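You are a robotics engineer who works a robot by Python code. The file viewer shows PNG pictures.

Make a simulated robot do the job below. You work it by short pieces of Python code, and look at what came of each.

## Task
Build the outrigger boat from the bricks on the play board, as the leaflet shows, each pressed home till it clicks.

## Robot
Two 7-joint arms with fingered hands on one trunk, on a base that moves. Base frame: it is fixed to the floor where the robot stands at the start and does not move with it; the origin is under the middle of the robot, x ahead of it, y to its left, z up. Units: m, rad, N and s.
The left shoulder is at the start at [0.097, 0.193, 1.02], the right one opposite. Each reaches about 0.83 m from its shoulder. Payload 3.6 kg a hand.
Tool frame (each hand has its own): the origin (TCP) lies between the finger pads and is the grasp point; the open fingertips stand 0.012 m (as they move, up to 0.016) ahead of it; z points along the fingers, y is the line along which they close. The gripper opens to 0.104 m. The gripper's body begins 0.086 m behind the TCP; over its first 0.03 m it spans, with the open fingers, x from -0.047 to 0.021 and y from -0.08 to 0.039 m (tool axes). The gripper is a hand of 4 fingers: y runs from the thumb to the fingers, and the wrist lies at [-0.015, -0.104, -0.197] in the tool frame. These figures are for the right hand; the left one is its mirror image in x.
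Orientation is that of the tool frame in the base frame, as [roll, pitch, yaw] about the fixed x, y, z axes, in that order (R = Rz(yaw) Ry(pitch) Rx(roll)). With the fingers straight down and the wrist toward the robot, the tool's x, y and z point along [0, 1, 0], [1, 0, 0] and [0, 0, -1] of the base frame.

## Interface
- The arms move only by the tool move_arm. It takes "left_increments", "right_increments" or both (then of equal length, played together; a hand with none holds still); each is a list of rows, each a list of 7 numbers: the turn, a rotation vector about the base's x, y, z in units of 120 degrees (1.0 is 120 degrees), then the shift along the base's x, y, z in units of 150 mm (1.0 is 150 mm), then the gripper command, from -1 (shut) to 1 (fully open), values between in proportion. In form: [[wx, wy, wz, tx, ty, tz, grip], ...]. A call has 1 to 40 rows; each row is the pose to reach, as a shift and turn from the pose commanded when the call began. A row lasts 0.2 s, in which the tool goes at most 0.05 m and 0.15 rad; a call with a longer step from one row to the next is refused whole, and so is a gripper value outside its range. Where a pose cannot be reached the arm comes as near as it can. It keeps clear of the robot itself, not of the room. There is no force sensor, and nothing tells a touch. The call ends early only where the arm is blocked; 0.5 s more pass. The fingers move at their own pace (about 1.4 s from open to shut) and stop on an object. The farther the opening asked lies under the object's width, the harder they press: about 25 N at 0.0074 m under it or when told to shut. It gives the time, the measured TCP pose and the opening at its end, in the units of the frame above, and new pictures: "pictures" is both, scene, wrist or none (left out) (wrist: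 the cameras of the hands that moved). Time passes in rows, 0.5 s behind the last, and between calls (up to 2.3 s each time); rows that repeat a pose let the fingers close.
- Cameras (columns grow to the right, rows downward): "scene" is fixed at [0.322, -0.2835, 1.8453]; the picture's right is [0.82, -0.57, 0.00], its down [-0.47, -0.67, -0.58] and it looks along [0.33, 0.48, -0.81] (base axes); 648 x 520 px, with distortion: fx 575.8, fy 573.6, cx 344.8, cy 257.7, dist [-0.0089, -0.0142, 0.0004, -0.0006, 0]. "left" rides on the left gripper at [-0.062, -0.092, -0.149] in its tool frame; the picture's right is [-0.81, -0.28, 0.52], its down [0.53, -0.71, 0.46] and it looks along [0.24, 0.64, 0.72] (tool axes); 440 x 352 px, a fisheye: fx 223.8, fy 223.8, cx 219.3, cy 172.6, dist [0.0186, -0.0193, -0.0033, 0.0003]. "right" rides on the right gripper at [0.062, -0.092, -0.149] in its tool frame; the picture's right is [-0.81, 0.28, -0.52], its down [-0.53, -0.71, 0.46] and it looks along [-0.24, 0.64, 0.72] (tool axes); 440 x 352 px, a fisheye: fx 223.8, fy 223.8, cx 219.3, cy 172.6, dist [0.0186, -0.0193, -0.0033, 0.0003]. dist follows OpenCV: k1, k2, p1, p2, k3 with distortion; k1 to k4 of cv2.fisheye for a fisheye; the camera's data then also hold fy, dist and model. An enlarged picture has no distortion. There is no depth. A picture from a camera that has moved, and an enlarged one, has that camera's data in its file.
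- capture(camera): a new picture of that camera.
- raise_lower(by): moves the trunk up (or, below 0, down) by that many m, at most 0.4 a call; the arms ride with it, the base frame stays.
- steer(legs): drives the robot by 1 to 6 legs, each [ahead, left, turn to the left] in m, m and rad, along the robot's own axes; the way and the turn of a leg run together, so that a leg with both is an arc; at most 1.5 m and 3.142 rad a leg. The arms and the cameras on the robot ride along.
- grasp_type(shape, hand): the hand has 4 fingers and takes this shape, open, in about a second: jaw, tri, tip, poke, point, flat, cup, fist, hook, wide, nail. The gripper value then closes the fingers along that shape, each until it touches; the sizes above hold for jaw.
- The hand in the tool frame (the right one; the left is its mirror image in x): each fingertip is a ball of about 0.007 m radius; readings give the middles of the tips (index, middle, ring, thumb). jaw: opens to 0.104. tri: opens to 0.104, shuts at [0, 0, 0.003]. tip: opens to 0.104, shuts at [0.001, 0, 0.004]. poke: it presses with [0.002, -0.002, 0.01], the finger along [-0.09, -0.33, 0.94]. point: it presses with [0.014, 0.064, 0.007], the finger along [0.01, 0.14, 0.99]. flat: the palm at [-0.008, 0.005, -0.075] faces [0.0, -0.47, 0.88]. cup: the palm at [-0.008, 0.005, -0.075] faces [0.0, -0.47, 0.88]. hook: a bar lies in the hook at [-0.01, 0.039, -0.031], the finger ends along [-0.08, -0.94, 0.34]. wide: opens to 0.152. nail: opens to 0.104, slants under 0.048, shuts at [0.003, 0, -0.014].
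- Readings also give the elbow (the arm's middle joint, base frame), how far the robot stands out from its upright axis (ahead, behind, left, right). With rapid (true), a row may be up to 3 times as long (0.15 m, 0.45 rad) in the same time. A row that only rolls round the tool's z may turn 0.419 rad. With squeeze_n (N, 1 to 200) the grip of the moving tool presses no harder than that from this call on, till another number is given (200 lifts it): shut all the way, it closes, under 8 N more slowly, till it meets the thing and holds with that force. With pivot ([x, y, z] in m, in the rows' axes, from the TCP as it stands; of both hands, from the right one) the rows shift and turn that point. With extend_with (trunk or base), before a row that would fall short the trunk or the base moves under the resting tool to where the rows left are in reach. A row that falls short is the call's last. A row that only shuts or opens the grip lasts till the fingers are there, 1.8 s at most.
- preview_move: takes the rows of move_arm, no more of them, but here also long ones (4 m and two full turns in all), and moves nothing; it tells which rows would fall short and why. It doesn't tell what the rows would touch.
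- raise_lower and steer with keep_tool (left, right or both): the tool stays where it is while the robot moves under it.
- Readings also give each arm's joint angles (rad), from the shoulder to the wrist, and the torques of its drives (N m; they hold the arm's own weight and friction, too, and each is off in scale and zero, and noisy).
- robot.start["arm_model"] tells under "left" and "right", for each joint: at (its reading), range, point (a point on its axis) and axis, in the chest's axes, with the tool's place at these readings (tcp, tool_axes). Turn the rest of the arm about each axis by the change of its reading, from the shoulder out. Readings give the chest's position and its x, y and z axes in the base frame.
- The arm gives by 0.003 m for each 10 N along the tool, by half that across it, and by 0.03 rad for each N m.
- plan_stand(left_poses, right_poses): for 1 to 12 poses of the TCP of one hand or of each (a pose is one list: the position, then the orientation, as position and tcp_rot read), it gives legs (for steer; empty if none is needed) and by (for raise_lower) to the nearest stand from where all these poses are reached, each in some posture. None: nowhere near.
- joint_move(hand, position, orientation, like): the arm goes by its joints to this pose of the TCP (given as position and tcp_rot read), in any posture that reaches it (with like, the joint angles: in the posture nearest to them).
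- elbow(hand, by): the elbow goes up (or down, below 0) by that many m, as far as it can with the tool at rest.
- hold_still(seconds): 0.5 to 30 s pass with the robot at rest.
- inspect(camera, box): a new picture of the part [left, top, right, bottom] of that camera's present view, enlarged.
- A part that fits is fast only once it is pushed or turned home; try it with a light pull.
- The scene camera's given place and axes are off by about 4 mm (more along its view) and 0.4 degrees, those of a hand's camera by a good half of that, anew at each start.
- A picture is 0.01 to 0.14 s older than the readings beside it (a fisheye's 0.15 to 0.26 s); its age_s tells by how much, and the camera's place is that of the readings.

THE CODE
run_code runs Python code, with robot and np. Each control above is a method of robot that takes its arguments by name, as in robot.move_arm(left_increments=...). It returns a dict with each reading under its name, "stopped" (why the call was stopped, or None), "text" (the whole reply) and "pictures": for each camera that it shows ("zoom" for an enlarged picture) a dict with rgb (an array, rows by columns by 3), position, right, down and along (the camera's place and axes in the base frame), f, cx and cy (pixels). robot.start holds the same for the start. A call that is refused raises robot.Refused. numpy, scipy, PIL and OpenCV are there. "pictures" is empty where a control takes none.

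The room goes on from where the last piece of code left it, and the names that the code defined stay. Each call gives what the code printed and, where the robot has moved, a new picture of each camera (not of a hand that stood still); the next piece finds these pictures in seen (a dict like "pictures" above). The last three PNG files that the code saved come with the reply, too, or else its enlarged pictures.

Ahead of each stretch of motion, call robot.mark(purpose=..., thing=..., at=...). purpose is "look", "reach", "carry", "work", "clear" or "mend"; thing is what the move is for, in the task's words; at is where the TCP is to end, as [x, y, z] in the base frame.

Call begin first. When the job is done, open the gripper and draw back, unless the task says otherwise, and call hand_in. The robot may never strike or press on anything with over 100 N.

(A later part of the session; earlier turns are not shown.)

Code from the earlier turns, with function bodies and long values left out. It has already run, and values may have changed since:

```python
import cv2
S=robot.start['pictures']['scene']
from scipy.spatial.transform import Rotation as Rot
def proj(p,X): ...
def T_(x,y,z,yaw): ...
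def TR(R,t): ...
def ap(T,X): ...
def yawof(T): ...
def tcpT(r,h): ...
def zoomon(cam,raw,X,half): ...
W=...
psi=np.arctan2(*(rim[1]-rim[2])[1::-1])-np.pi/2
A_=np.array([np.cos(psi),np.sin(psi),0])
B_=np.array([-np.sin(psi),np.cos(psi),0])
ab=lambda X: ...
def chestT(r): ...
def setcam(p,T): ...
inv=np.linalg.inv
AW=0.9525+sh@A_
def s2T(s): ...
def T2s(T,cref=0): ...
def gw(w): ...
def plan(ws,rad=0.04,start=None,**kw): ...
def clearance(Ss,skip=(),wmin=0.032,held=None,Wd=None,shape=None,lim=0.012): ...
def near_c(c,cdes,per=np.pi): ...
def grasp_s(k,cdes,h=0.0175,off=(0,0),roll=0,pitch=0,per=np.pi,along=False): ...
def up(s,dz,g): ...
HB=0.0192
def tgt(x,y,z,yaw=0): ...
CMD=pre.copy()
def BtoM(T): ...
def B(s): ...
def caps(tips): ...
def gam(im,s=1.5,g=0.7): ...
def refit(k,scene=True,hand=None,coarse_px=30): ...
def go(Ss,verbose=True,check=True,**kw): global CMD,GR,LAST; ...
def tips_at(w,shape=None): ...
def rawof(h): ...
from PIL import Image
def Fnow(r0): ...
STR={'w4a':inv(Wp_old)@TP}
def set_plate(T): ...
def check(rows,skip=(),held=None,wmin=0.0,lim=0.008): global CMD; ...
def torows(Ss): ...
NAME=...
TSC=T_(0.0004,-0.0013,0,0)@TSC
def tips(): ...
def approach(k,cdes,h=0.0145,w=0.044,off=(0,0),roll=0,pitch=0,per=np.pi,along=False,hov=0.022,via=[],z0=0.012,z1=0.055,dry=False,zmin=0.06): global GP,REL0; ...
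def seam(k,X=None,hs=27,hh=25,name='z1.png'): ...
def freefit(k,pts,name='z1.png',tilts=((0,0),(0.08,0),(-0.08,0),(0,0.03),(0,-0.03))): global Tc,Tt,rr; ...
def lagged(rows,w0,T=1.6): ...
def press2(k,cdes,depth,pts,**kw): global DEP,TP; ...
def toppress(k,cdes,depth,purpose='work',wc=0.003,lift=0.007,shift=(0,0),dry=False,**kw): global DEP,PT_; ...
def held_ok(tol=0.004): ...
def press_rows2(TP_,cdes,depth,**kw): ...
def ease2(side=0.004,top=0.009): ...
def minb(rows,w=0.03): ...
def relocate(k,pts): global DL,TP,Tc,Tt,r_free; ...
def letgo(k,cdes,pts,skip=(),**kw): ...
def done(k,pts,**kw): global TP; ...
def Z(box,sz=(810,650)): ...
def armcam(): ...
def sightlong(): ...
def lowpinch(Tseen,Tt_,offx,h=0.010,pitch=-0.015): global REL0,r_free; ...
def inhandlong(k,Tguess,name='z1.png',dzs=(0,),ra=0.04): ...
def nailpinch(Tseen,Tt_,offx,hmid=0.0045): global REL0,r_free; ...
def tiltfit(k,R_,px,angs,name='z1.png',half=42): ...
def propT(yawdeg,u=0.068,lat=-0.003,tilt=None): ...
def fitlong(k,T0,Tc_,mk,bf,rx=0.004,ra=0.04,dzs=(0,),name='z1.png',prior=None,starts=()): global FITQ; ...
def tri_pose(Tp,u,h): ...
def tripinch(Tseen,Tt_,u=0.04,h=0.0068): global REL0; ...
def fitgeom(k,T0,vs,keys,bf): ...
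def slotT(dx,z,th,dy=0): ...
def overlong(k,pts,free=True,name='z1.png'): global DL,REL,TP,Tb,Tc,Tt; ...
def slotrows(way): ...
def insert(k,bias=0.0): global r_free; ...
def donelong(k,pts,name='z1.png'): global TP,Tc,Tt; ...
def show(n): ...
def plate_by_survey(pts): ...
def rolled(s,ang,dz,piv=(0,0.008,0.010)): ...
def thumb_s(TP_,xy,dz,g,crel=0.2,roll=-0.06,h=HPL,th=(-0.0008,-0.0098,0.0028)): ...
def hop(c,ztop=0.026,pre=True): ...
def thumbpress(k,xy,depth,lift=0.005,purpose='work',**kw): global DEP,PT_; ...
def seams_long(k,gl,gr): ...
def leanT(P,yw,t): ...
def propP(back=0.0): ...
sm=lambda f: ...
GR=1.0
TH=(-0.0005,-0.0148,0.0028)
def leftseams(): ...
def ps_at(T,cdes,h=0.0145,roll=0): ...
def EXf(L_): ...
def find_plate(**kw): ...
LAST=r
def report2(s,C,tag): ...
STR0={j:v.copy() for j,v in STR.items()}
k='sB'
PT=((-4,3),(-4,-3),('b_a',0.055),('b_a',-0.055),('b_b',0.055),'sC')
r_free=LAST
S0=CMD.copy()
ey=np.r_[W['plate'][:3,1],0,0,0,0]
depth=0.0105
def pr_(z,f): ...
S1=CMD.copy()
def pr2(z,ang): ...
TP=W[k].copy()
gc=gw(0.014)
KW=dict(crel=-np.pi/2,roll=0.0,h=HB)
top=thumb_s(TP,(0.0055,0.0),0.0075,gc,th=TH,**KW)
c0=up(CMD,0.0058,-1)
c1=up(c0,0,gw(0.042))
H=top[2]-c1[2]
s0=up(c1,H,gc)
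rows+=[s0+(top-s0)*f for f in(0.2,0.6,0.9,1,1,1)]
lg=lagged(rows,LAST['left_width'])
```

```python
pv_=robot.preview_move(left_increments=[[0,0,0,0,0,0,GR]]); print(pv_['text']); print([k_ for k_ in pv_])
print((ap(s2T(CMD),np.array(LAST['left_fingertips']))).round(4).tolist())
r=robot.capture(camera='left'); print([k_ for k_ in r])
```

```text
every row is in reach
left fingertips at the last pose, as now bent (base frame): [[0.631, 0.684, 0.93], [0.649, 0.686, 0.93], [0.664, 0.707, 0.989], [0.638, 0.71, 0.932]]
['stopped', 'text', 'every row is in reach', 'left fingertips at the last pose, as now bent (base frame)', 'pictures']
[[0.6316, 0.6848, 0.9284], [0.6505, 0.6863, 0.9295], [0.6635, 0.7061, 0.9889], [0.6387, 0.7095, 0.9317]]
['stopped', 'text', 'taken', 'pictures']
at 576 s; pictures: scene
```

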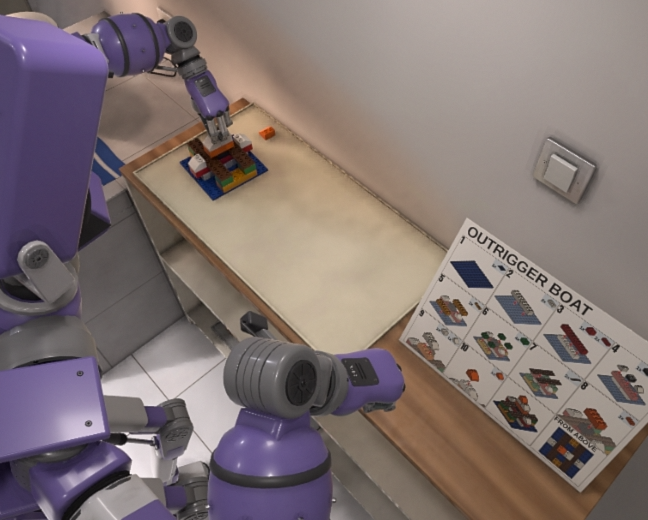

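```python
thumbpress(k,(0.0052,-0.0005),0.0205,lift=0.005,**KW)
T=done(k,PT,tilts=((0,0),(0.02,0),(0,0.03),(0,-0.03)))
seam(k,X=W[k][:3,3]+W['plate'][:3,:3]@[0,0,-0.008],hs=22,hh=30,name='z3.png')
```

```text
n 10 err [ 2.2 -0.6 22.2  3.8  9.8 23.2] w 0.0124 stop None q [-0.69, 1.74, 0.79, 1.09, 2.44, -1.38, -1.82] el z 1.1995
F [-7.4  6.6 46.2] [[-8.3, 13.3, 4.3], [8.8, 14.1, 3.8], [-2.0, -14.5, 3.5]]
plate moved [ 0.  0. 10.] score 1.18
survey med 0.3 1071 vs pred [ 1.2 -0.1  0.4 -2.2 -6.7 -7.9]
plate shift [ 0.1 -0.  -9.9]
survey med 0.29 1072 vs pred [ 0.7  0.9  0.3  2.9 -2.8 -0.5]
sB FREE [-0.1 -0.   0.   9.8 13.7 -6.4] 73 92 tips(plate axes) [[-1.2, -25.7, 29.9], [15.9, -26.5, 30.6], [5.0, 2.1, 31.5]]
at 578 s; pictures: scene, right, left, z2.png, z1.png, z3.png
```

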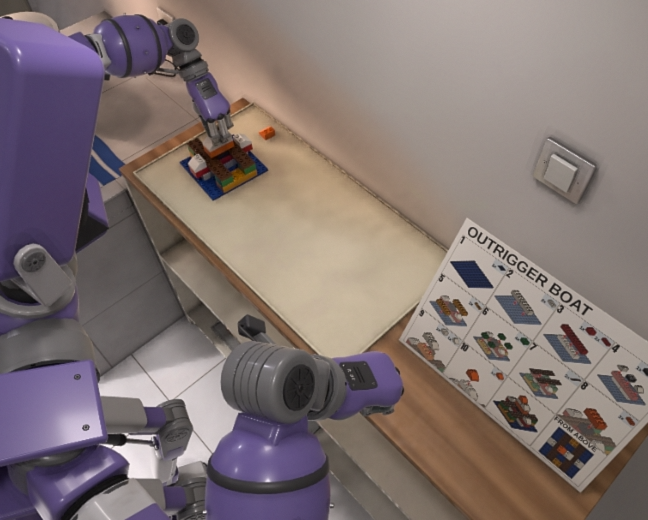

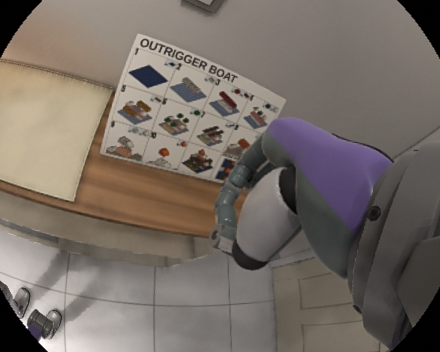

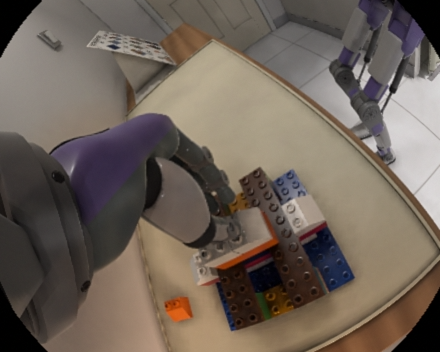

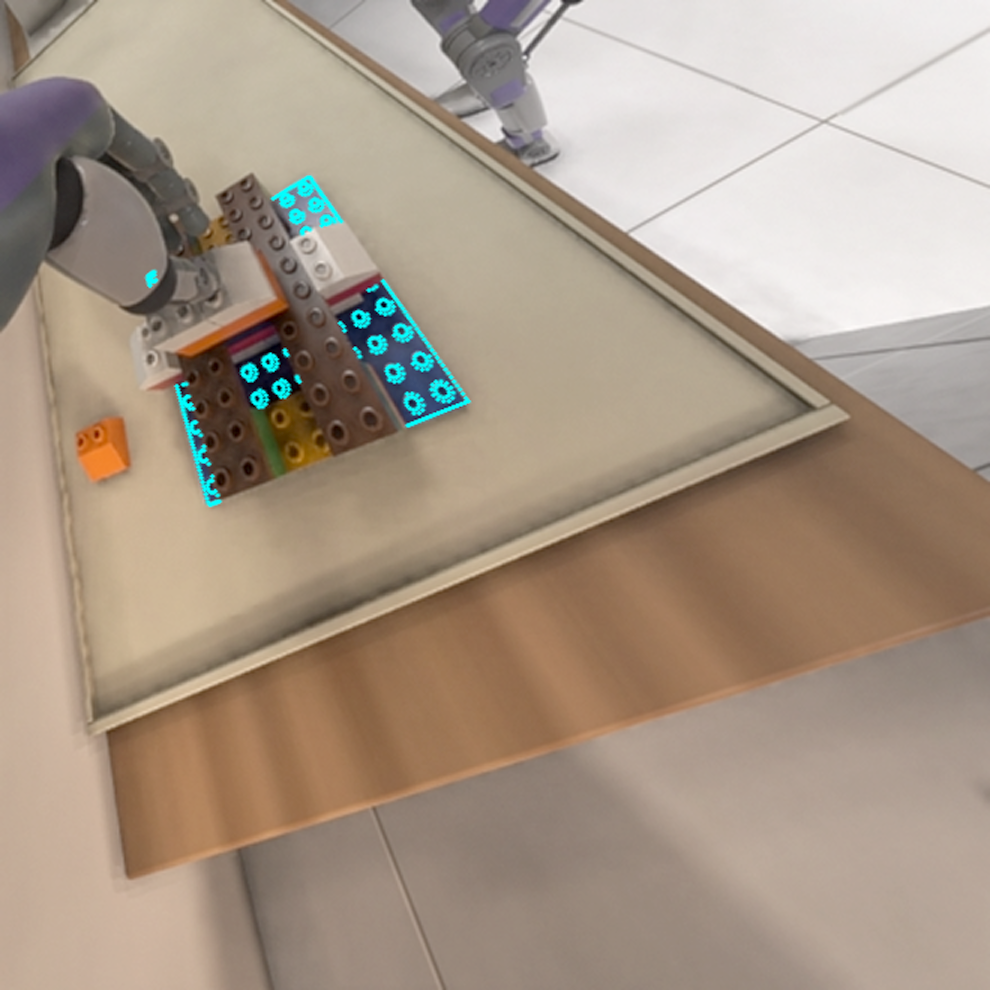

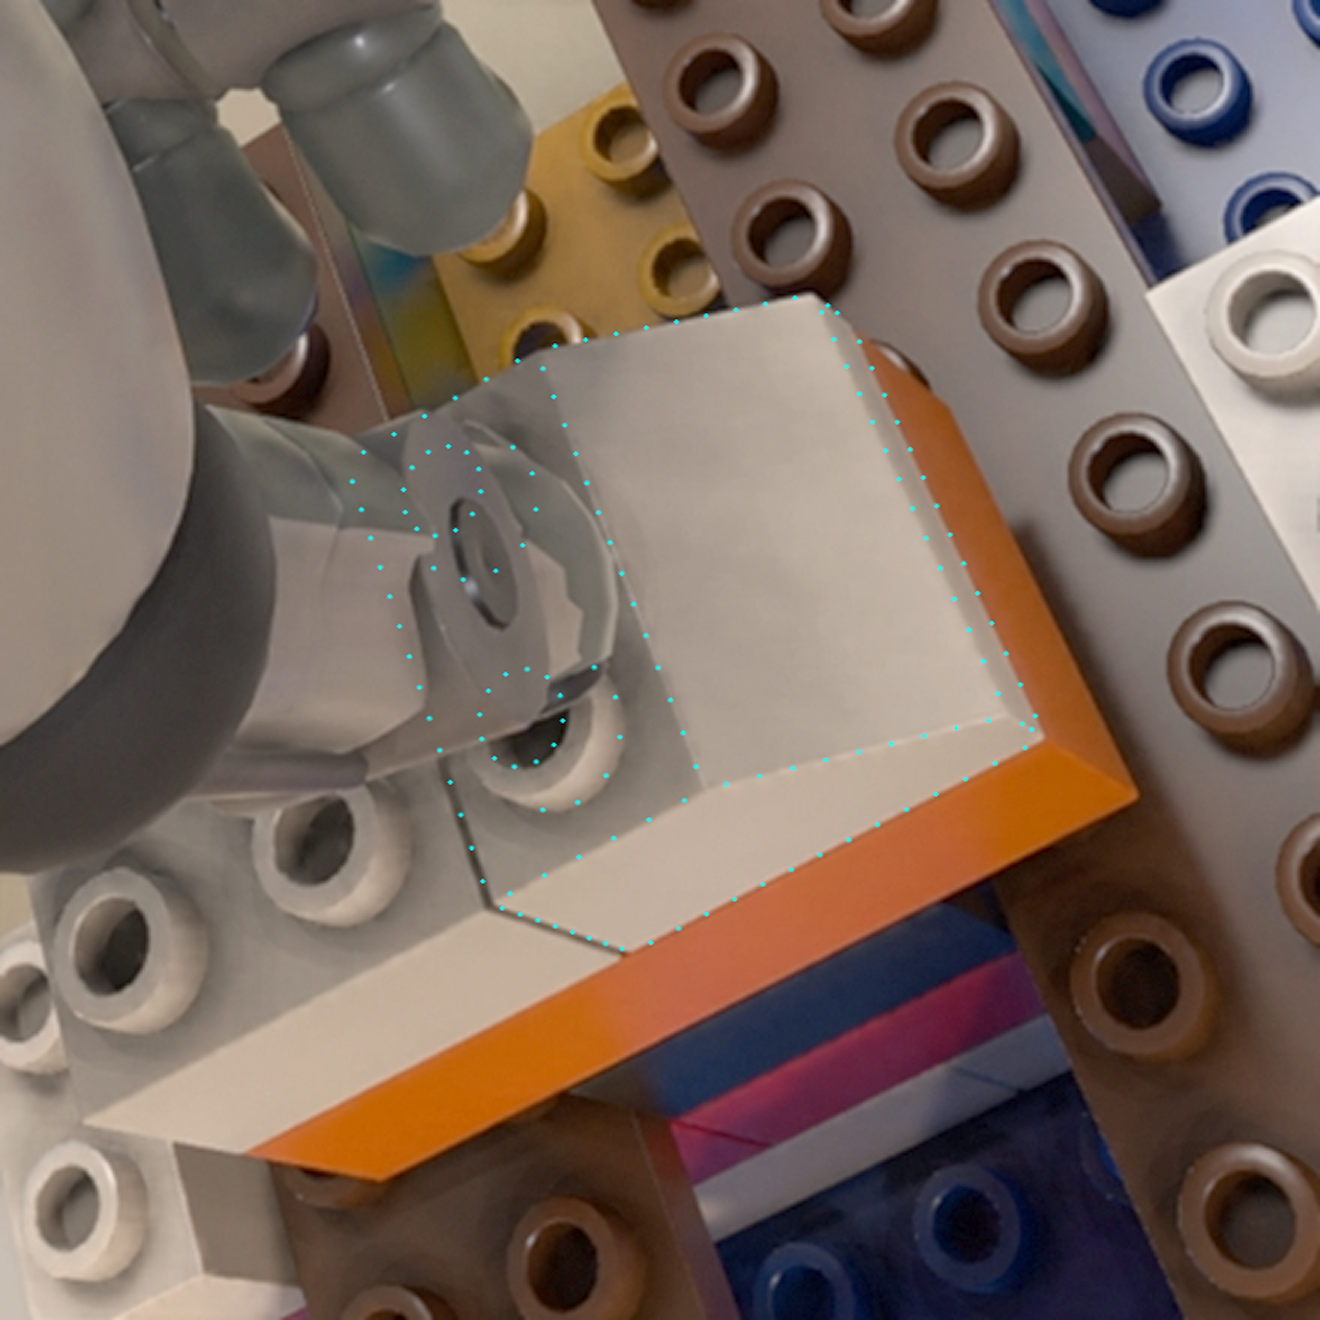

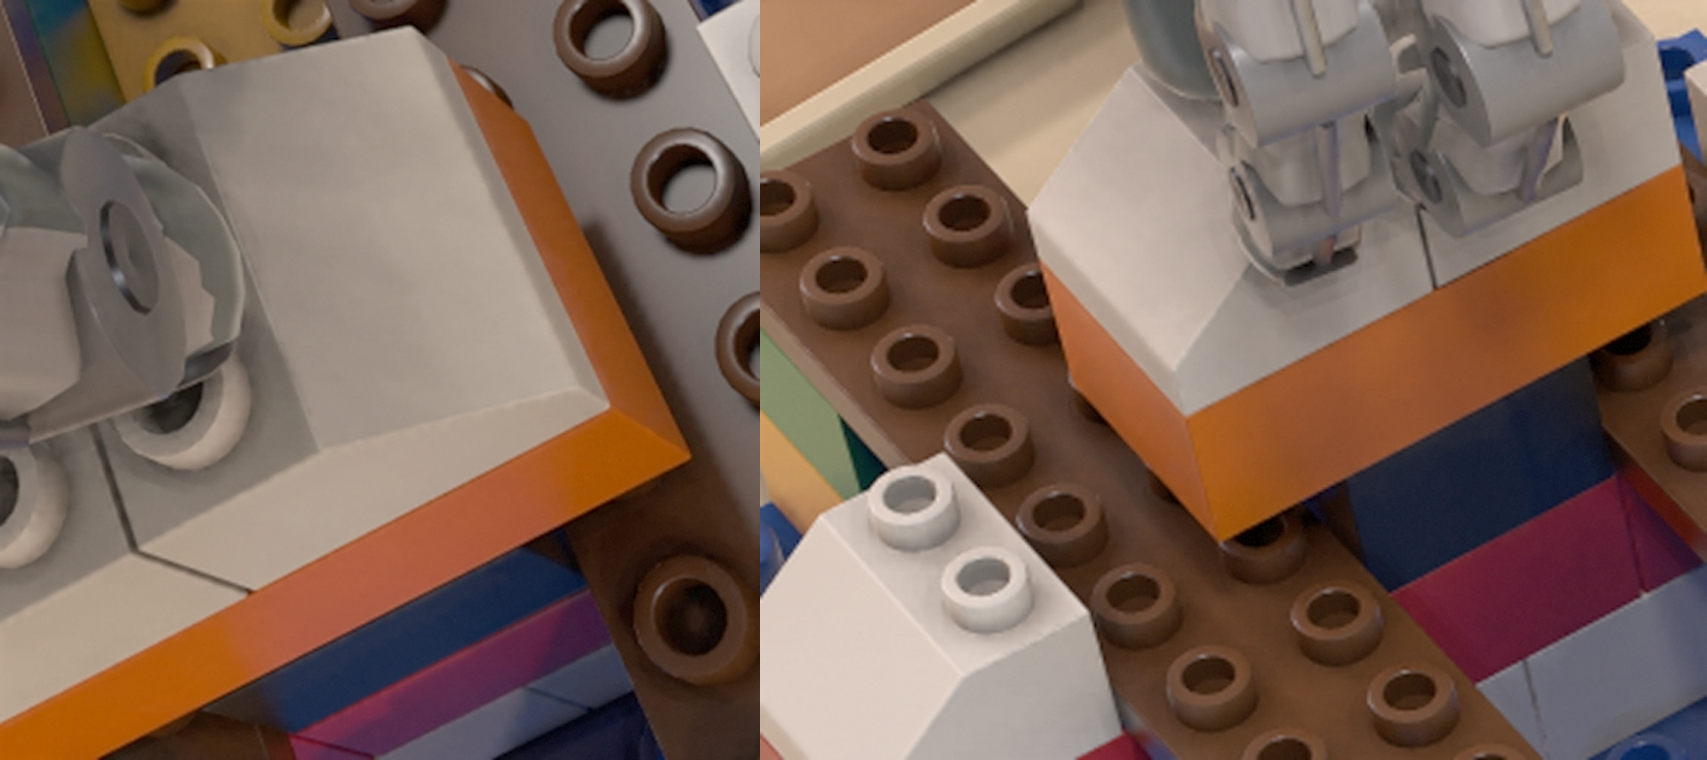

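```python
rows=[PT_(z,GR) for z in(-DEP*.82,-DEP*.62,-DEP*.42,-DEP*.22,-DEP*.02,0.004,0.009,0.014,0.016,0.016,0.016)]
robot.mark(purpose='clear',thing=NAME[k],at=[float(v) for v in rows[-1][:3]])
go(rows); print(tips()); relocate(k,PT); print('plate',ab(W['plate'][:3,3]),np.degrees(yawof(W['plate'])-psi).round(1))
for j in('sB','w2','o4'): T=freefit(j,PT,name='z1.png' if j=='sB' else None,tilts=((0,0),(0.02,0),(0,0.02)))
seam(k,X=W['o4'][:3,3]+W['plate'][:3,:3]@[0,0,0.008],hs=24,hh=32,name='z3.png')
```

```text
n 11 err [ 0.5  1.3  0.4 -0.2  0.8  0.2] w 0.0138 stop None q [-0.64, 1.72, 0.8, 1.1, 2.41, -1.44, -1.79] el z 1.2006
[[-8.3, 13.3, 4.3], [8.8, 14.1, 3.8], [-0.3, -15.0, 2.6]]
plate moved [ 4.8  0.5 10. ] score 1.26
survey med 0.29 1236 vs pred [  0.9  -0.6   0.1  -3.7  -6.4 -10. ]
plate shift [  0.2   0.  -12.1]
survey med 0.29 1236 vs pred [ 0.3  0.3 -0.3  1.  -1.5 -0.8]
DL [ 0.1  2.   0.4 -0.3 -1.5  0.1] tips [[-8.1, -23.6, 45.9], [9.0, -24.4, 46.4], [-0.0, 4.7, 47.7]]
plate [[0.7558 0.608 ]] -4.9
survey med 0.29 1236 vs pred [ 0.3  0.3 -0.3  1.1 -1.5 -0.8]
sB FREE [-0.2  0.   0.3 11.9 17.8 -2.3] 77 92 tips(plate axes) [[-8.1, -23.6, 45.9], [9.0, -24.4, 46.4], [-0.0, 4.7, 47.7]]
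survey med 0.29 1238 vs pred [ 0.3  0.3 -0.3  1.  -1.5 -0.8]
w2 FREE [-0.3  0.1  0.6  8.  -1.3 -6.9] 45 47 tips(plate axes) [[-40.1, -23.6, 45.9], [-23.0, -24.4, 46.4], [-32.1, 4.7, 47.7]]
survey med 0.29 1236 vs pred [ 0.2  0.3 -0.3  1.1 -1.4 -0.8]
o4 FREE [ 0.   0.   0.1  3.8 -3.3 -3.3] 101 112 tips(plate axes) [[-24.1, -23.6, 65.1], [-7.0, -24.4, 65.6], [-16.0, 4.7, 66.9]]
at 581 s; pictures: scene, right, left, z2.png, z1.png, z3.png
```

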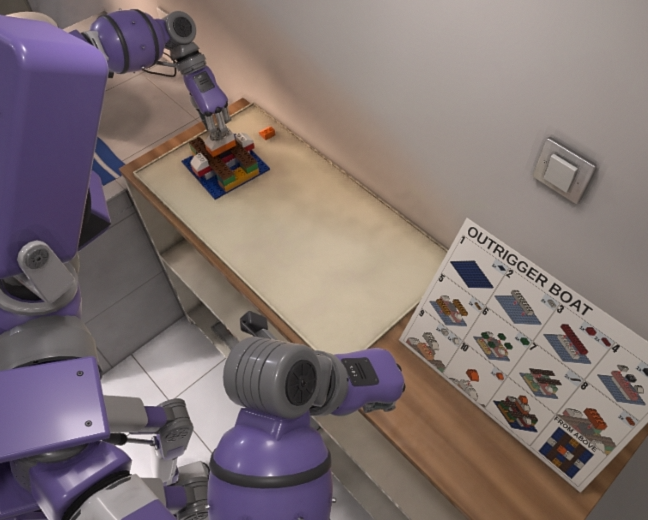

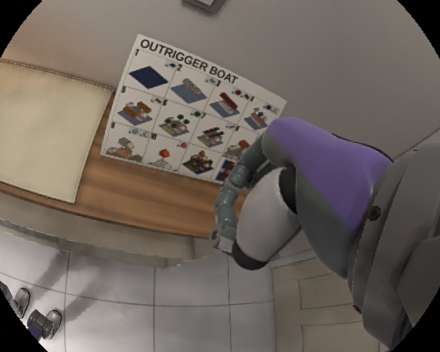

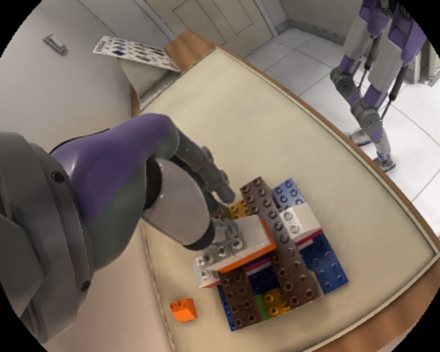

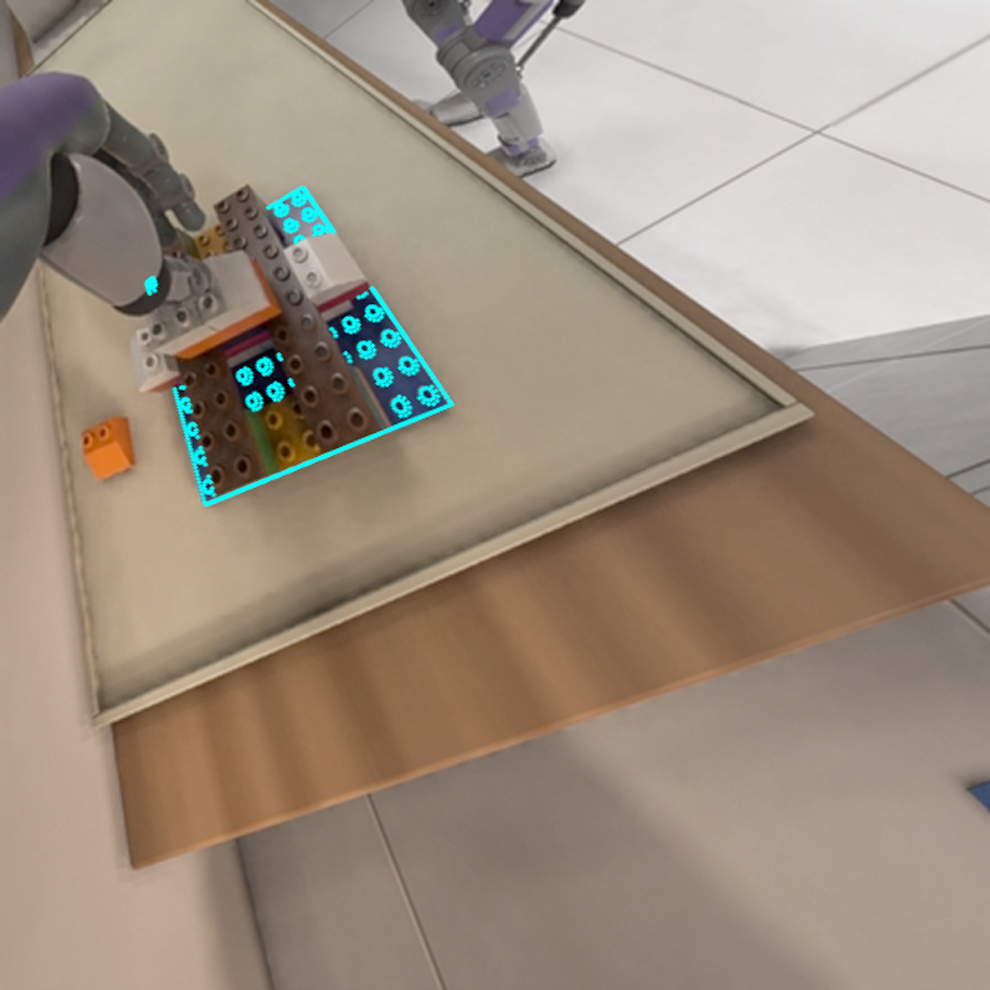

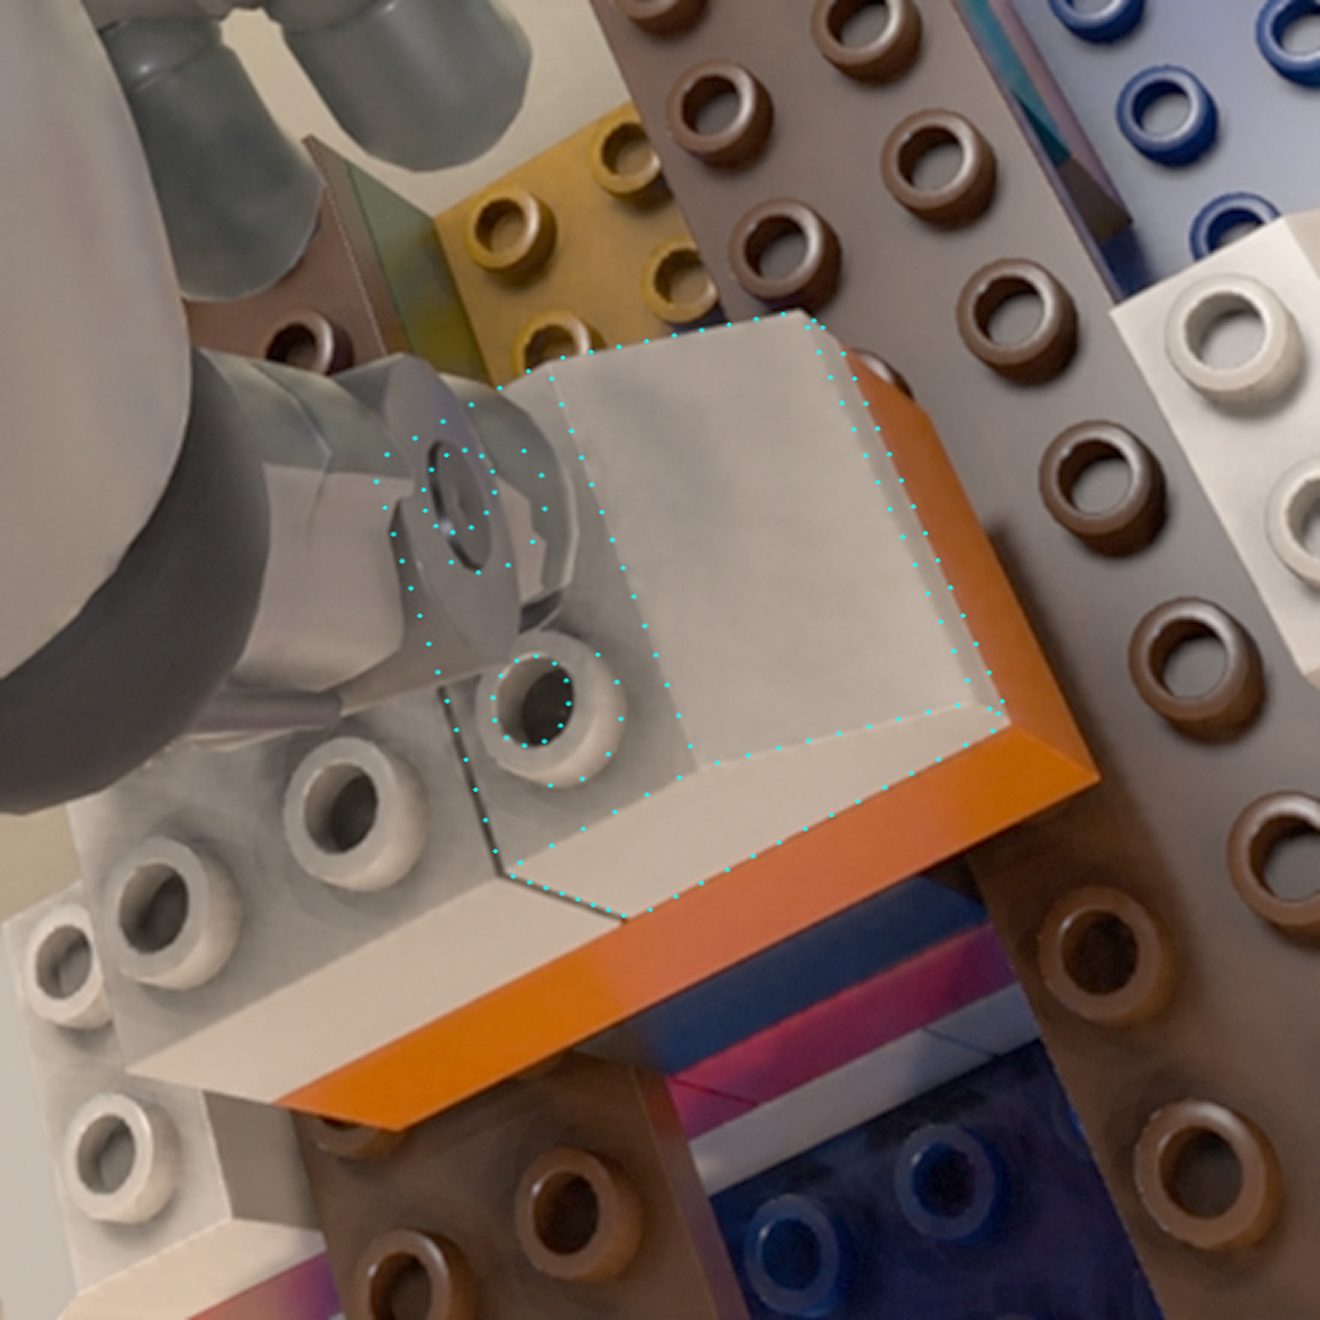

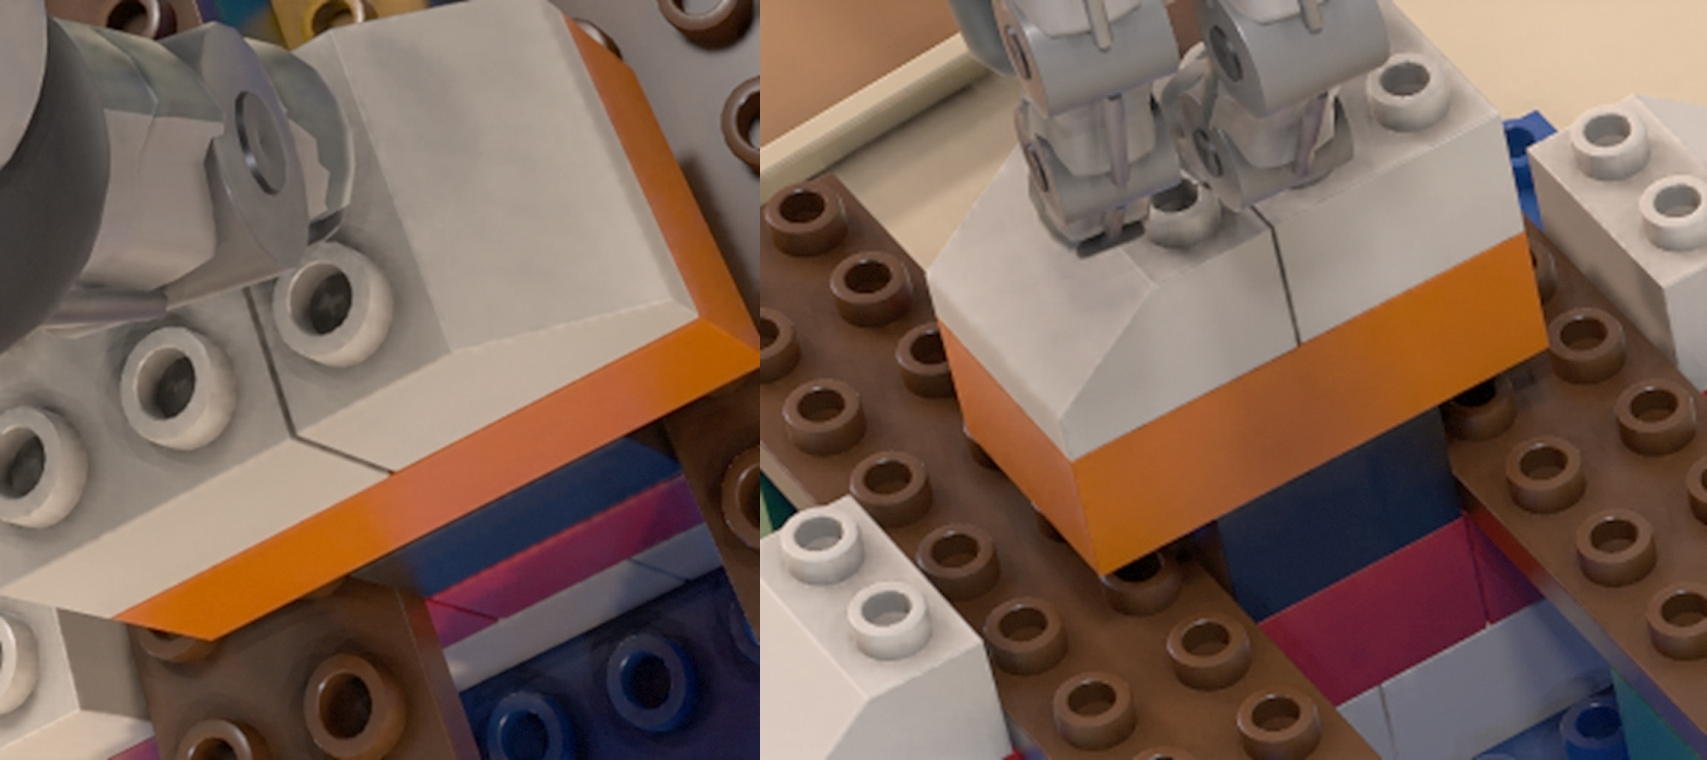

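```python
k='sO'; refit(k,coarse_px=20); print(ab(W[k][:3,3]),np.degrees(yawof(W[k])-psi).round(1),AW)
for w_ in(0.044,0.040):
  for ro,pi_ in((0,0),(0,-0.06),(0,-0.1),(-0.1,-0.06),(0.1,-0.06)):
    gm=grasp_s(k,-5,0.0135,(-0.0045,0),roll=ro,pitch=pi_)
    print(w_,ro,pi_,clearance([np.r_[gm,gw(w_)]],lim=0.03),(ap(inv(W[k])@s2T(gm),np.array(tips_at(0.03)))*1e3).round(1)[[0,1,3]].tolist())
```

```text
sO moved [-0.1 -0.1  0.8] 0.28 138
[[0.9028 0.6234]] 84.6 0.9525975409419207
0.044 0 0 {'wall': -7.3, 'plate': 26.8, 'r4b': 15.4, 'sA': 13.8, 'sO': 5.8} [[-12.5, -22.0, 10.5], [4.5, -22.0, 10.1], [-3.8, 22.0, 11.0]]
0.044 0 -0.06 {'wall': -5.0, 'plate': 24.4, 'r4b': 13.5, 'sA': 9.8, 'sO': 5.6} [[-12.5, -22.1, 11.8], [4.5, -22.2, 11.4], [-3.8, 21.8, 9.7]]
0.044 0 -0.1 {'wall': -3.4, 'plate': 22.7, 'w4a': 29.6, 'r4b': 11.9, 'w2': 25.1, 'sA': 7.1, 'sO': 5.4} [[-12.5, -22.2, 12.7], [4.5, -22.2, 12.3], [-3.8, 21.6, 8.8]]
0.044 -0.1 -0.06 {'wall': -5.4, 'plate': 24.3, 'r4b': 14.8, 'sA': 10.1, 'sO': 5.6} [[-12.6, -22.1, 12.6], [4.2, -22.2, 10.5], [-4.2, 21.8, 9.6]]
0.044 0.1 -0.06 {'wall': -4.6, 'plate': 24.4, 'r4b': 12.5, 'w2': 26.8, 'sA': 9.6, 'sO': 5.6} [[-12.3, -22.1, 11.0], [4.7, -22.2, 12.3], [-3.4, 21.8, 9.8]]
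0.04 0 0 {'wall': -6.3, 'plate': 27.4, 'r4b': 16.0, 'sA': 13.7, 'sO': 3.8} [[-12.5, -22.0, 10.5], [4.5, -22.0, 10.1], [-3.8, 22.0, 11.0]]
0.04 0 -0.06 {'wall': -4.1, 'plate': 24.9, 'r4b': 14.0, 'sA': 9.7, 'sO': 3.6} [[-12.5, -22.1, 11.8], [4.5, -22.2, 11.4], [-3.8, 21.8, 9.7]]
0.04 0 -0.1 {'wall': -2.5, 'plate': 23.3, 'r4b': 12.4, 'w2': 25.1, 'sA': 7.0, 'sO': 3.4} [[-12.5, -22.2, 12.7], [4.5, -22.2, 12.3], [-3.8, 21.6, 8.8]]
0.04 -0.1 -0.06 {'wall': -4.4, 'plate': 24.9, 'r4b': 15.4, 'sA': 10.2, 'sO': 3.6} [[-12.6, -22.1, 12.6], [4.2, -22.2, 10.5], [-4.2, 21.8, 9.6]]
0.04 0.1 -0.06 {'wall': -3.7, 'plate': 24.9, 'r4b': 12.9, 'w2': 26.8, 'sA': 9.5, 'sO': 3.6} [[-12.3, -22.1, 11.0], [4.7, -22.2, 12.3], [-3.4, 21.8, 9.8]]
at 581 s; pictures: 3388_zoom.png
```

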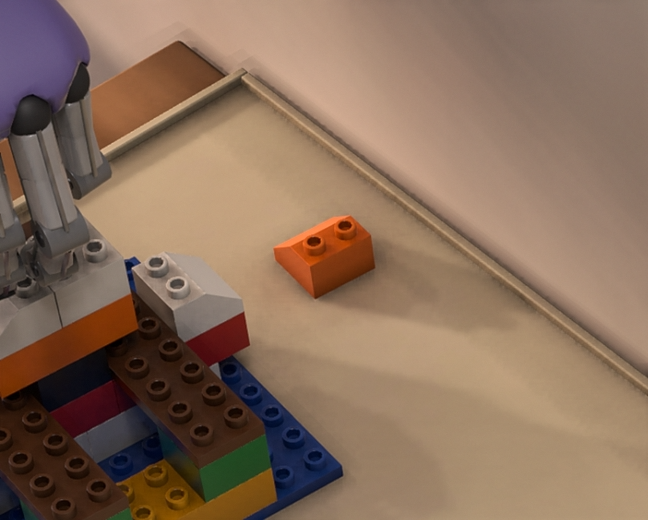

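```python
for w_ in(0.104,0.044,0.026,0.014,0.003):
    cs_=caps(tips_at(w_)); print(w_,'index %.4f'%max(max(a[1],b[1])+r for a,b,r in cs_[:3]),'middle %.4f'%max(max(a[1],b[1])+r for a,b,r in cs_[3:6]),'ring %.4f'%max(max(a[1],b[1])+r for a,b,r in cs_[6:9]),'thumb %.4f'%min(min(a[1],b[1])-r for a,b,r in cs_[9:12]))
Tt_=BtoM(tcpT(LAST,'left')); p=setcam(zoomon('scene',S,ap(Tt_,[0,0.02,-0.04]),40),TSC); im=gam(p['rgb']).copy()
for a,b,r_ in caps(np.array(LAST['left_fingertips']))[:12]:
    for P_0 in(a,b):
        X=ap(Tt_,P_0); u=proj(p,X)[0]; rad=r_*p['f']/np.linalg.norm(X-TSC[:3,3]); cv2.circle(im,(int(u[0]),int(u[1])),int(rad),(0,255,255),1)
Image.fromarray(im).resize((1296,1040),Image.LANCZOS).save('z1.png')
p=zoomon('left',rawof('left'),W['sO'][:3,3]+0.02*A_,40); Image.fromarray(gam(p['rgb'])).resize((880,880),Image.LANCZOS).save('z2.png')
```

```text
0.104 index 0.0670 middle 0.0689 ring 0.0382 thumb -0.0675
0.044 index 0.0541 middle 0.0566 ring 0.0382 thumb -0.0563
0.026 index 0.0490 middle 0.0521 ring 0.0382 thumb -0.0531
0.014 index 0.0449 middle 0.0479 ring 0.0382 thumb -0.0503
0.003 index 0.0404 middle 0.0434 ring 0.0382 thumb -0.0470
at 581 s; pictures: z1.png, z2.png
```

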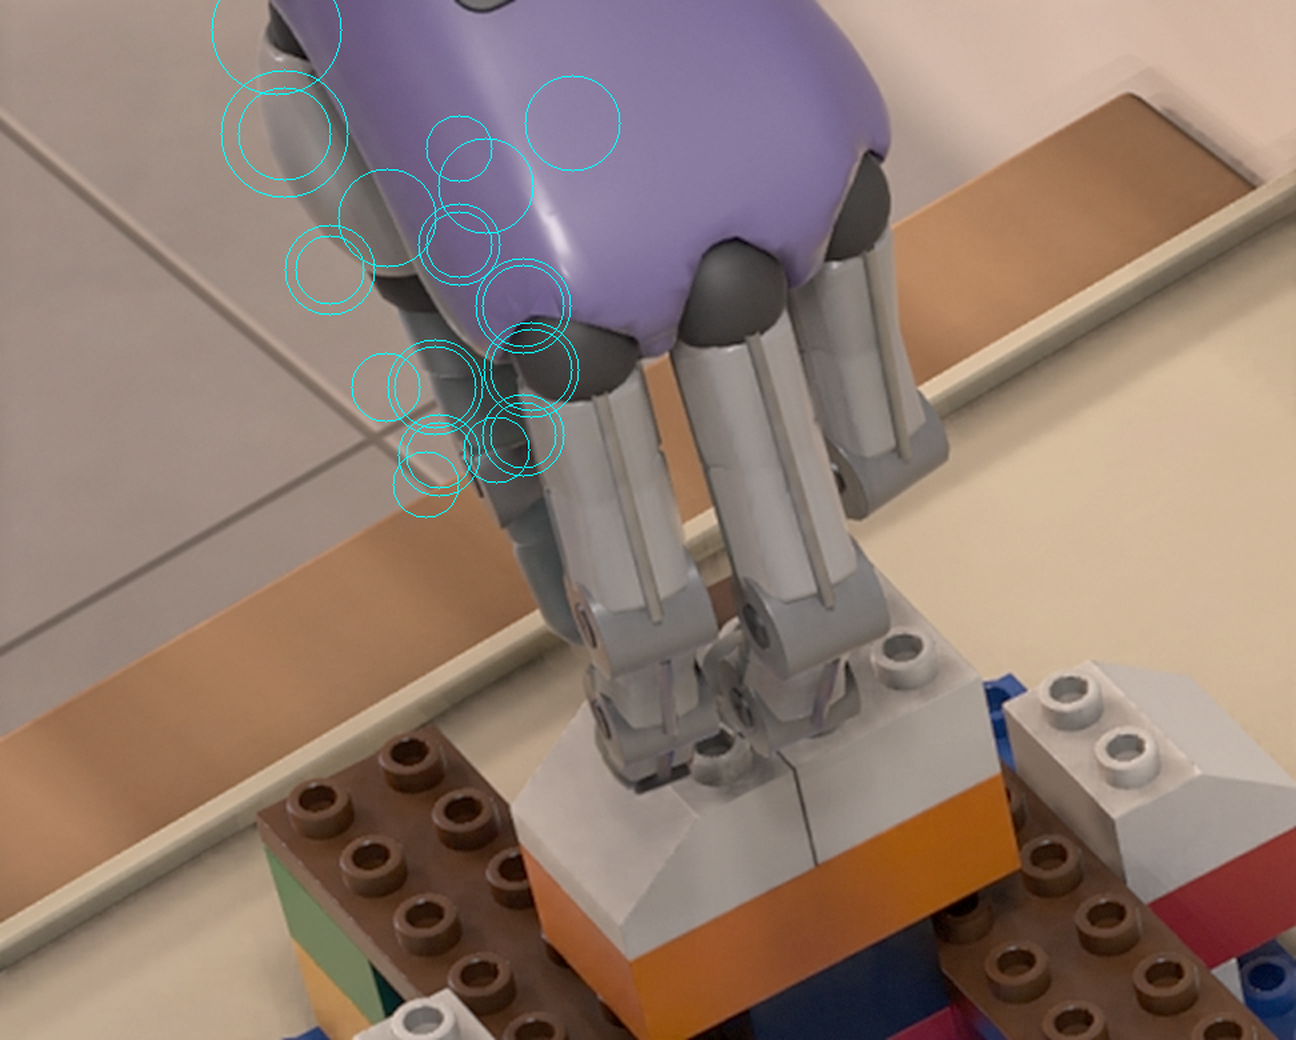

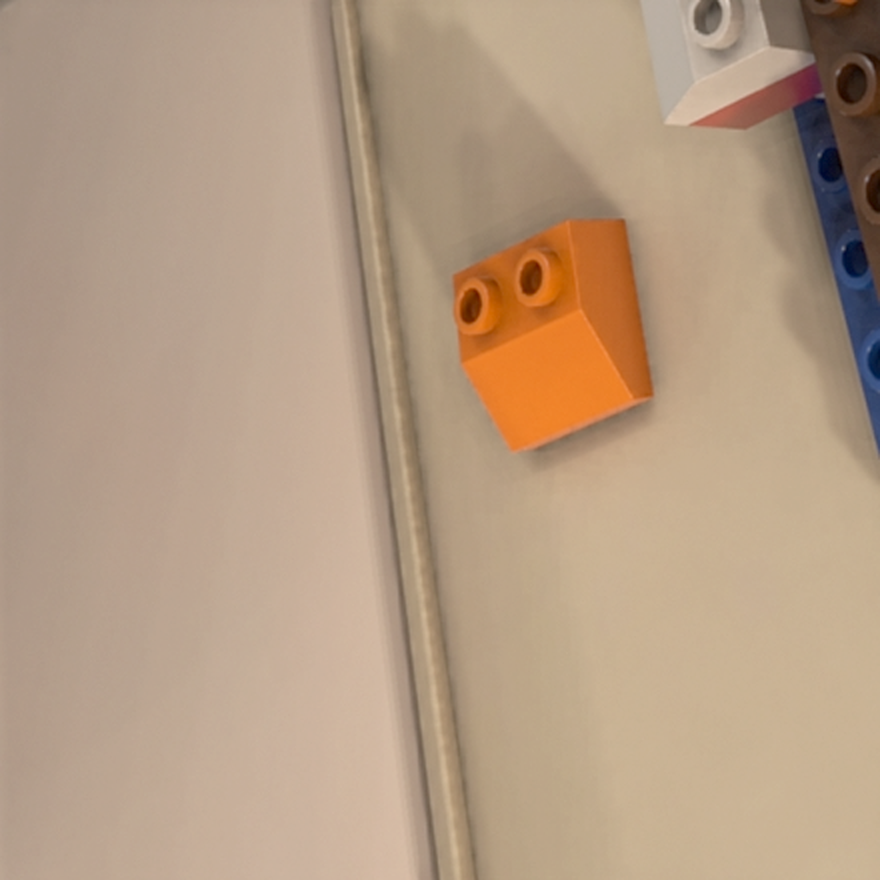

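```python
gm=grasp_s(k,-95,0.0130,(0,0),roll=0.25,pitch=-0.05,along=True)
print('cage',clearance([np.r_[gm,gw(0.044)]],lim=0.03),(ap(inv(W[k])@s2T(gm),np.array(tips_at(0.03)))*1e3).round(1)[[0,1,3]].tolist())
W0=W[k].copy()
for da,db in((-0.016,0.025),(-0.018,0.030),(-0.020,0.035)):
    Wd=dict(W); d=da*A_+db*B_; Wd[k]=T_(d[0],d[1],0,0)@W0; W[k]=Wd[k]
    g1=grasp_s(k,-95,0.0130,(0,0),roll=0.25,pitch=-0.05,along=True); g2=grasp_s(k,-5,0.0130,(-0.0045,0),roll=-0.12); W[k]=W0
    print(da,db,'slid',clearance([np.r_[g1,gw(0.044)]],Wd=Wd,lim=0.03),'side',clearance([np.r_[g2,gw(0.044)]],Wd=Wd,lim=0.03),'turn',clearance([up(g1+(g2-g1)*f,0.024,gw(0.044)) for f in np.linspace(0,1,13)],Wd=Wd,lim=0.03))
rows=approach(k,-95,h=0.0130,off=(0,0),roll=0.25,pitch=-0.05,along=True,z0=0.004,z1=0.105,dry=True)
print(check([np.r_[B(np.r_[s,0])[:6],gw(0.044)] for s in(gm,)])[2][:200])
print(robot.preview_move(left_increments=torows(list(rows)+[B(np.r_[s,gw(0.044)]) for s in(gm,g1,up(g1,0.024,0)[:6],up(g2,0.024,0)[:6],g2)]))['text'][:300])
```

```text
cage {'wall': 16.8, 'sO': 5.6} [[-22.1, 7.3, 9.2], [-22.1, -9.3, 13.0], [21.8, -1.6, 9.7]]
-0.016 0.025 slid {'r4b': 19.4, 'sA': 15.7, 'sO': 5.6} side {'wall': 8.3, 'plate': 10.1, 'r4b': 24.8, 'y6b': 29.3, 'g_c': 27.9, 'b_b': 26.6, 'sA': 24.4, 'sO': 5.8} turn {'wall': 7.6, 'plate': 24.3, 'r4b': 26.6, 'b_b': 29.0, 'sA': 22.3, 'sO': 10.7}
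-0.018 0.03 slid {'plate': 29.4, 'r4b': 17.0, 'sA': 13.8, 'sO': 5.6} side {'wall': 10.3, 'plate': 8.0, 'r4b': 29.2, 'y6b': 27.0, 'g_c': 25.5, 'b_b': 24.4, 'sA': 28.9, 'sO': 5.8} turn {'wall': 9.6, 'plate': 22.5, 'r4b': 24.3, 'g_c': 28.5, 'b_b': 26.6, 'sA': 20.8, 'sO': 10.7}
-0.02 0.035 slid {'plate': 27.2, 'r4b': 14.9, 'sA': 13.0, 'sO': 5.6} side {'wall': 12.3, 'plate': 5.8, 'y6b': 24.6, 'g_c': 23.1, 'b_b': 22.3, 'sO': 5.8} turn {'wall': 11.6, 'plate': 21.0, 'r4b': 22.5, 'g_c': 26.2, 'b_b': 24.2, 'sA': 18.9, 'sO': 10.7}
c -95 14 {'sO': 5.6} left hand would fall short: row 5, 6, 7, 8, 9, 10, 11, 12, 13 (row 5: joint 1, 5 at its end (1 is at the shoulder); short by 0.04 m and 0.052 rad; no clear posture reaches the last pose from here; it does with the base 0.071 m ahead and 0.071 to the left and the trunk moved by -0.15; with extend_with the robot looks for a place from which the rows are in reach)
left hand would fall short: row 1 (row 1: joint 1, 5 at its end (1 is at the shoulder); short by 0.121 m and 0.157 rad; no clear posture reaches the last pose from here; it does with the base 0.071 m 
left hand would fall short: row 5, 6, 7, 8, 9, 10, 11, 12, 13, 14, 15, 16, 17, 18 (row 5: joint 1, 5 at its end (1 is at the shoulder); short by 0.04 m and 0.052 rad; another posture of the arm reaches the last pose; with extend_with the robot looks for a place from which the rows are in reach)
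left
at 581 s; pictures: scene
```

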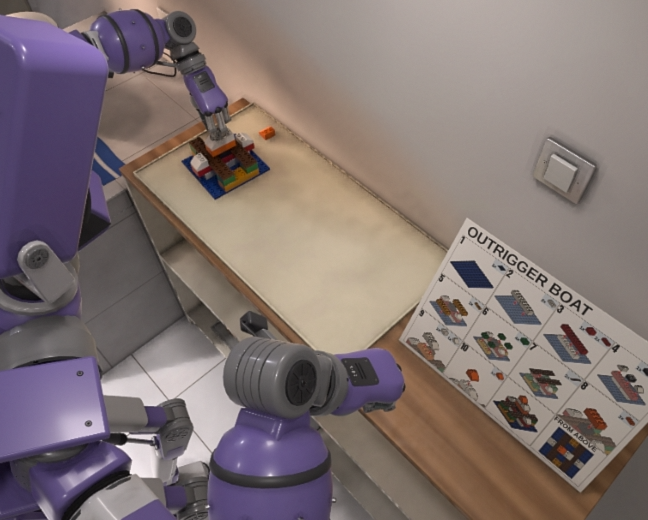

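```python
wr=0.014; IX=np.array([-0.0087,0.0138,0.004])
def rake_s(Tk,dz,g,roll=-0.08,pitch=-0.04):
    c=near_c(yawof(Tk)+np.pi/2,psi,np.pi); R_=s2T(np.r_[0,0,0,c,roll,pitch])[:3,:3]
    st=ap(Tk,np.array([[-0.008,0.008,0.0233],[-0.008,-0.008,0.0233]])); X=st[np.argmax(st@A_)]+[0,0,0.007+dz]
    return np.r_[X-R_@IX,c,roll,pitch,g]
D_=-0.018*A_+0.030*B_; W1=T_(D_[0],D_[1],0,0)@W0
r0=rake_s(W0,0,gw(wr)); r1=rake_s(W1,0,gw(wr)); Wd=dict(W); Wd[k]=W1
print('start',clearance([r0],wmin=0,lim=0.03),(ap(inv(W0)@s2T(r0),np.array(tips_at(wr)))*1e3).round(1)[[0,1,3]].tolist())
print('end',clearance([r1],wmin=0,Wd=Wd,lim=0.03))
W[k]=W1; g2=np.r_[grasp_s(k,-5,0.0130,(-0.0045,0),roll=-0.12),gw(0.044)]; W[k]=W0
hv=B(up(r0,0.010,gw(wr))); a=np.r_[CMD[:2],CMD[2]+0.004,CMD[3:],gw(wr)]
rows=plan([a,up(hv,0.092,gw(wr)),hv],0.03); rows=np.vstack([rows,rows[-1:],rows[-1:]]); rows[:,6]=gw(wr)
fine=np.vstack([rows[i]+(rows[i+1]-rows[i])*f for i in range(len(rows)-1) for f in(0,.5)])
print(len(rows),clearance([np.r_[T2s(BtoM(s2T(s)),s[3]),s[6]] for s in fine],wmin=0,lim=0.02))
print(robot.preview_move(left_increments=torows(list(rows)+[B(s) for s in(r0,r1,up(g2,0.022,g2[6]),g2)]))['text'][:500])
C=chestT(LAST); report2(hv,C,'hover'); report2(B(g2),C,'grip')
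```

```text
start {'wall': 7.9, 'r4b': 23.6, 'sA': 20.3, 'sO': 0.4} [[-7.2, -8.2, 31.2], [9.7, -8.2, 29.5], [1.4, 19.8, 29.9]]
end {'wall': 25.9, 'plate': 26.0, 'b_b': 29.6, 'sO': 0.4}
20 {'wall': 7.9, 'w2': 19.4, 'sB': 19.7, 'sO': 10.4}
left hand would fall short: row 24 (row 24: joint 1, 5 at its end (1 is at the shoulder); short by 0.009 m and 0.0 rad; another posture of the arm reaches the last pose; with extend_with the robot looks for a place from which the rows are in reach)
left fingertips at the last pose, as now bent (base frame): [[0.789, 0.767, 0.819], [0.788, 0.785, 0.816], [0.766, 0.806, 0.873], [0.76, 0.774, 0.818]]
hover el 1.01 q1 1.1 q3 0.6 mg 0.77 gap 0.084 | el 1.02 q1 1.3 q3 1.0 mg 0.70 gap 0.078 | el 1.06 q1 1.0 q3 -0.2 mg 0.88 gap 0.092 | el 1.10 q1 1.1 q3 -0.7 mg 0.88 gap 0.092 | el 1.14 q1 1.6 q3 -1.4 mg 0.88 gap 0.092 | el 1.19 q1 -1.0 q3 0.6 mg 0.08 gap 0.092
grip el 1.03 q1 1.1 q3 0.7 mg 0.67 gap 0.083 | el 1.03 q1 1.1 q3 0.4 mg 0.67 gap 0.086 | el 1.05 q1 1.0 q3 -0.1 mg 0.67 gap 0.090 | el 1.07 q1 1.1 q3 -0.4 mg 0.67 gap 0.091 | el 1.11 q1 1.4 q3 -1.2 mg 0.67 gap 0.092 | el 1.14 q1 1.8 q3 -2.1 mg 0.15 gap 0.092
at 581 s; pictures: scene
```

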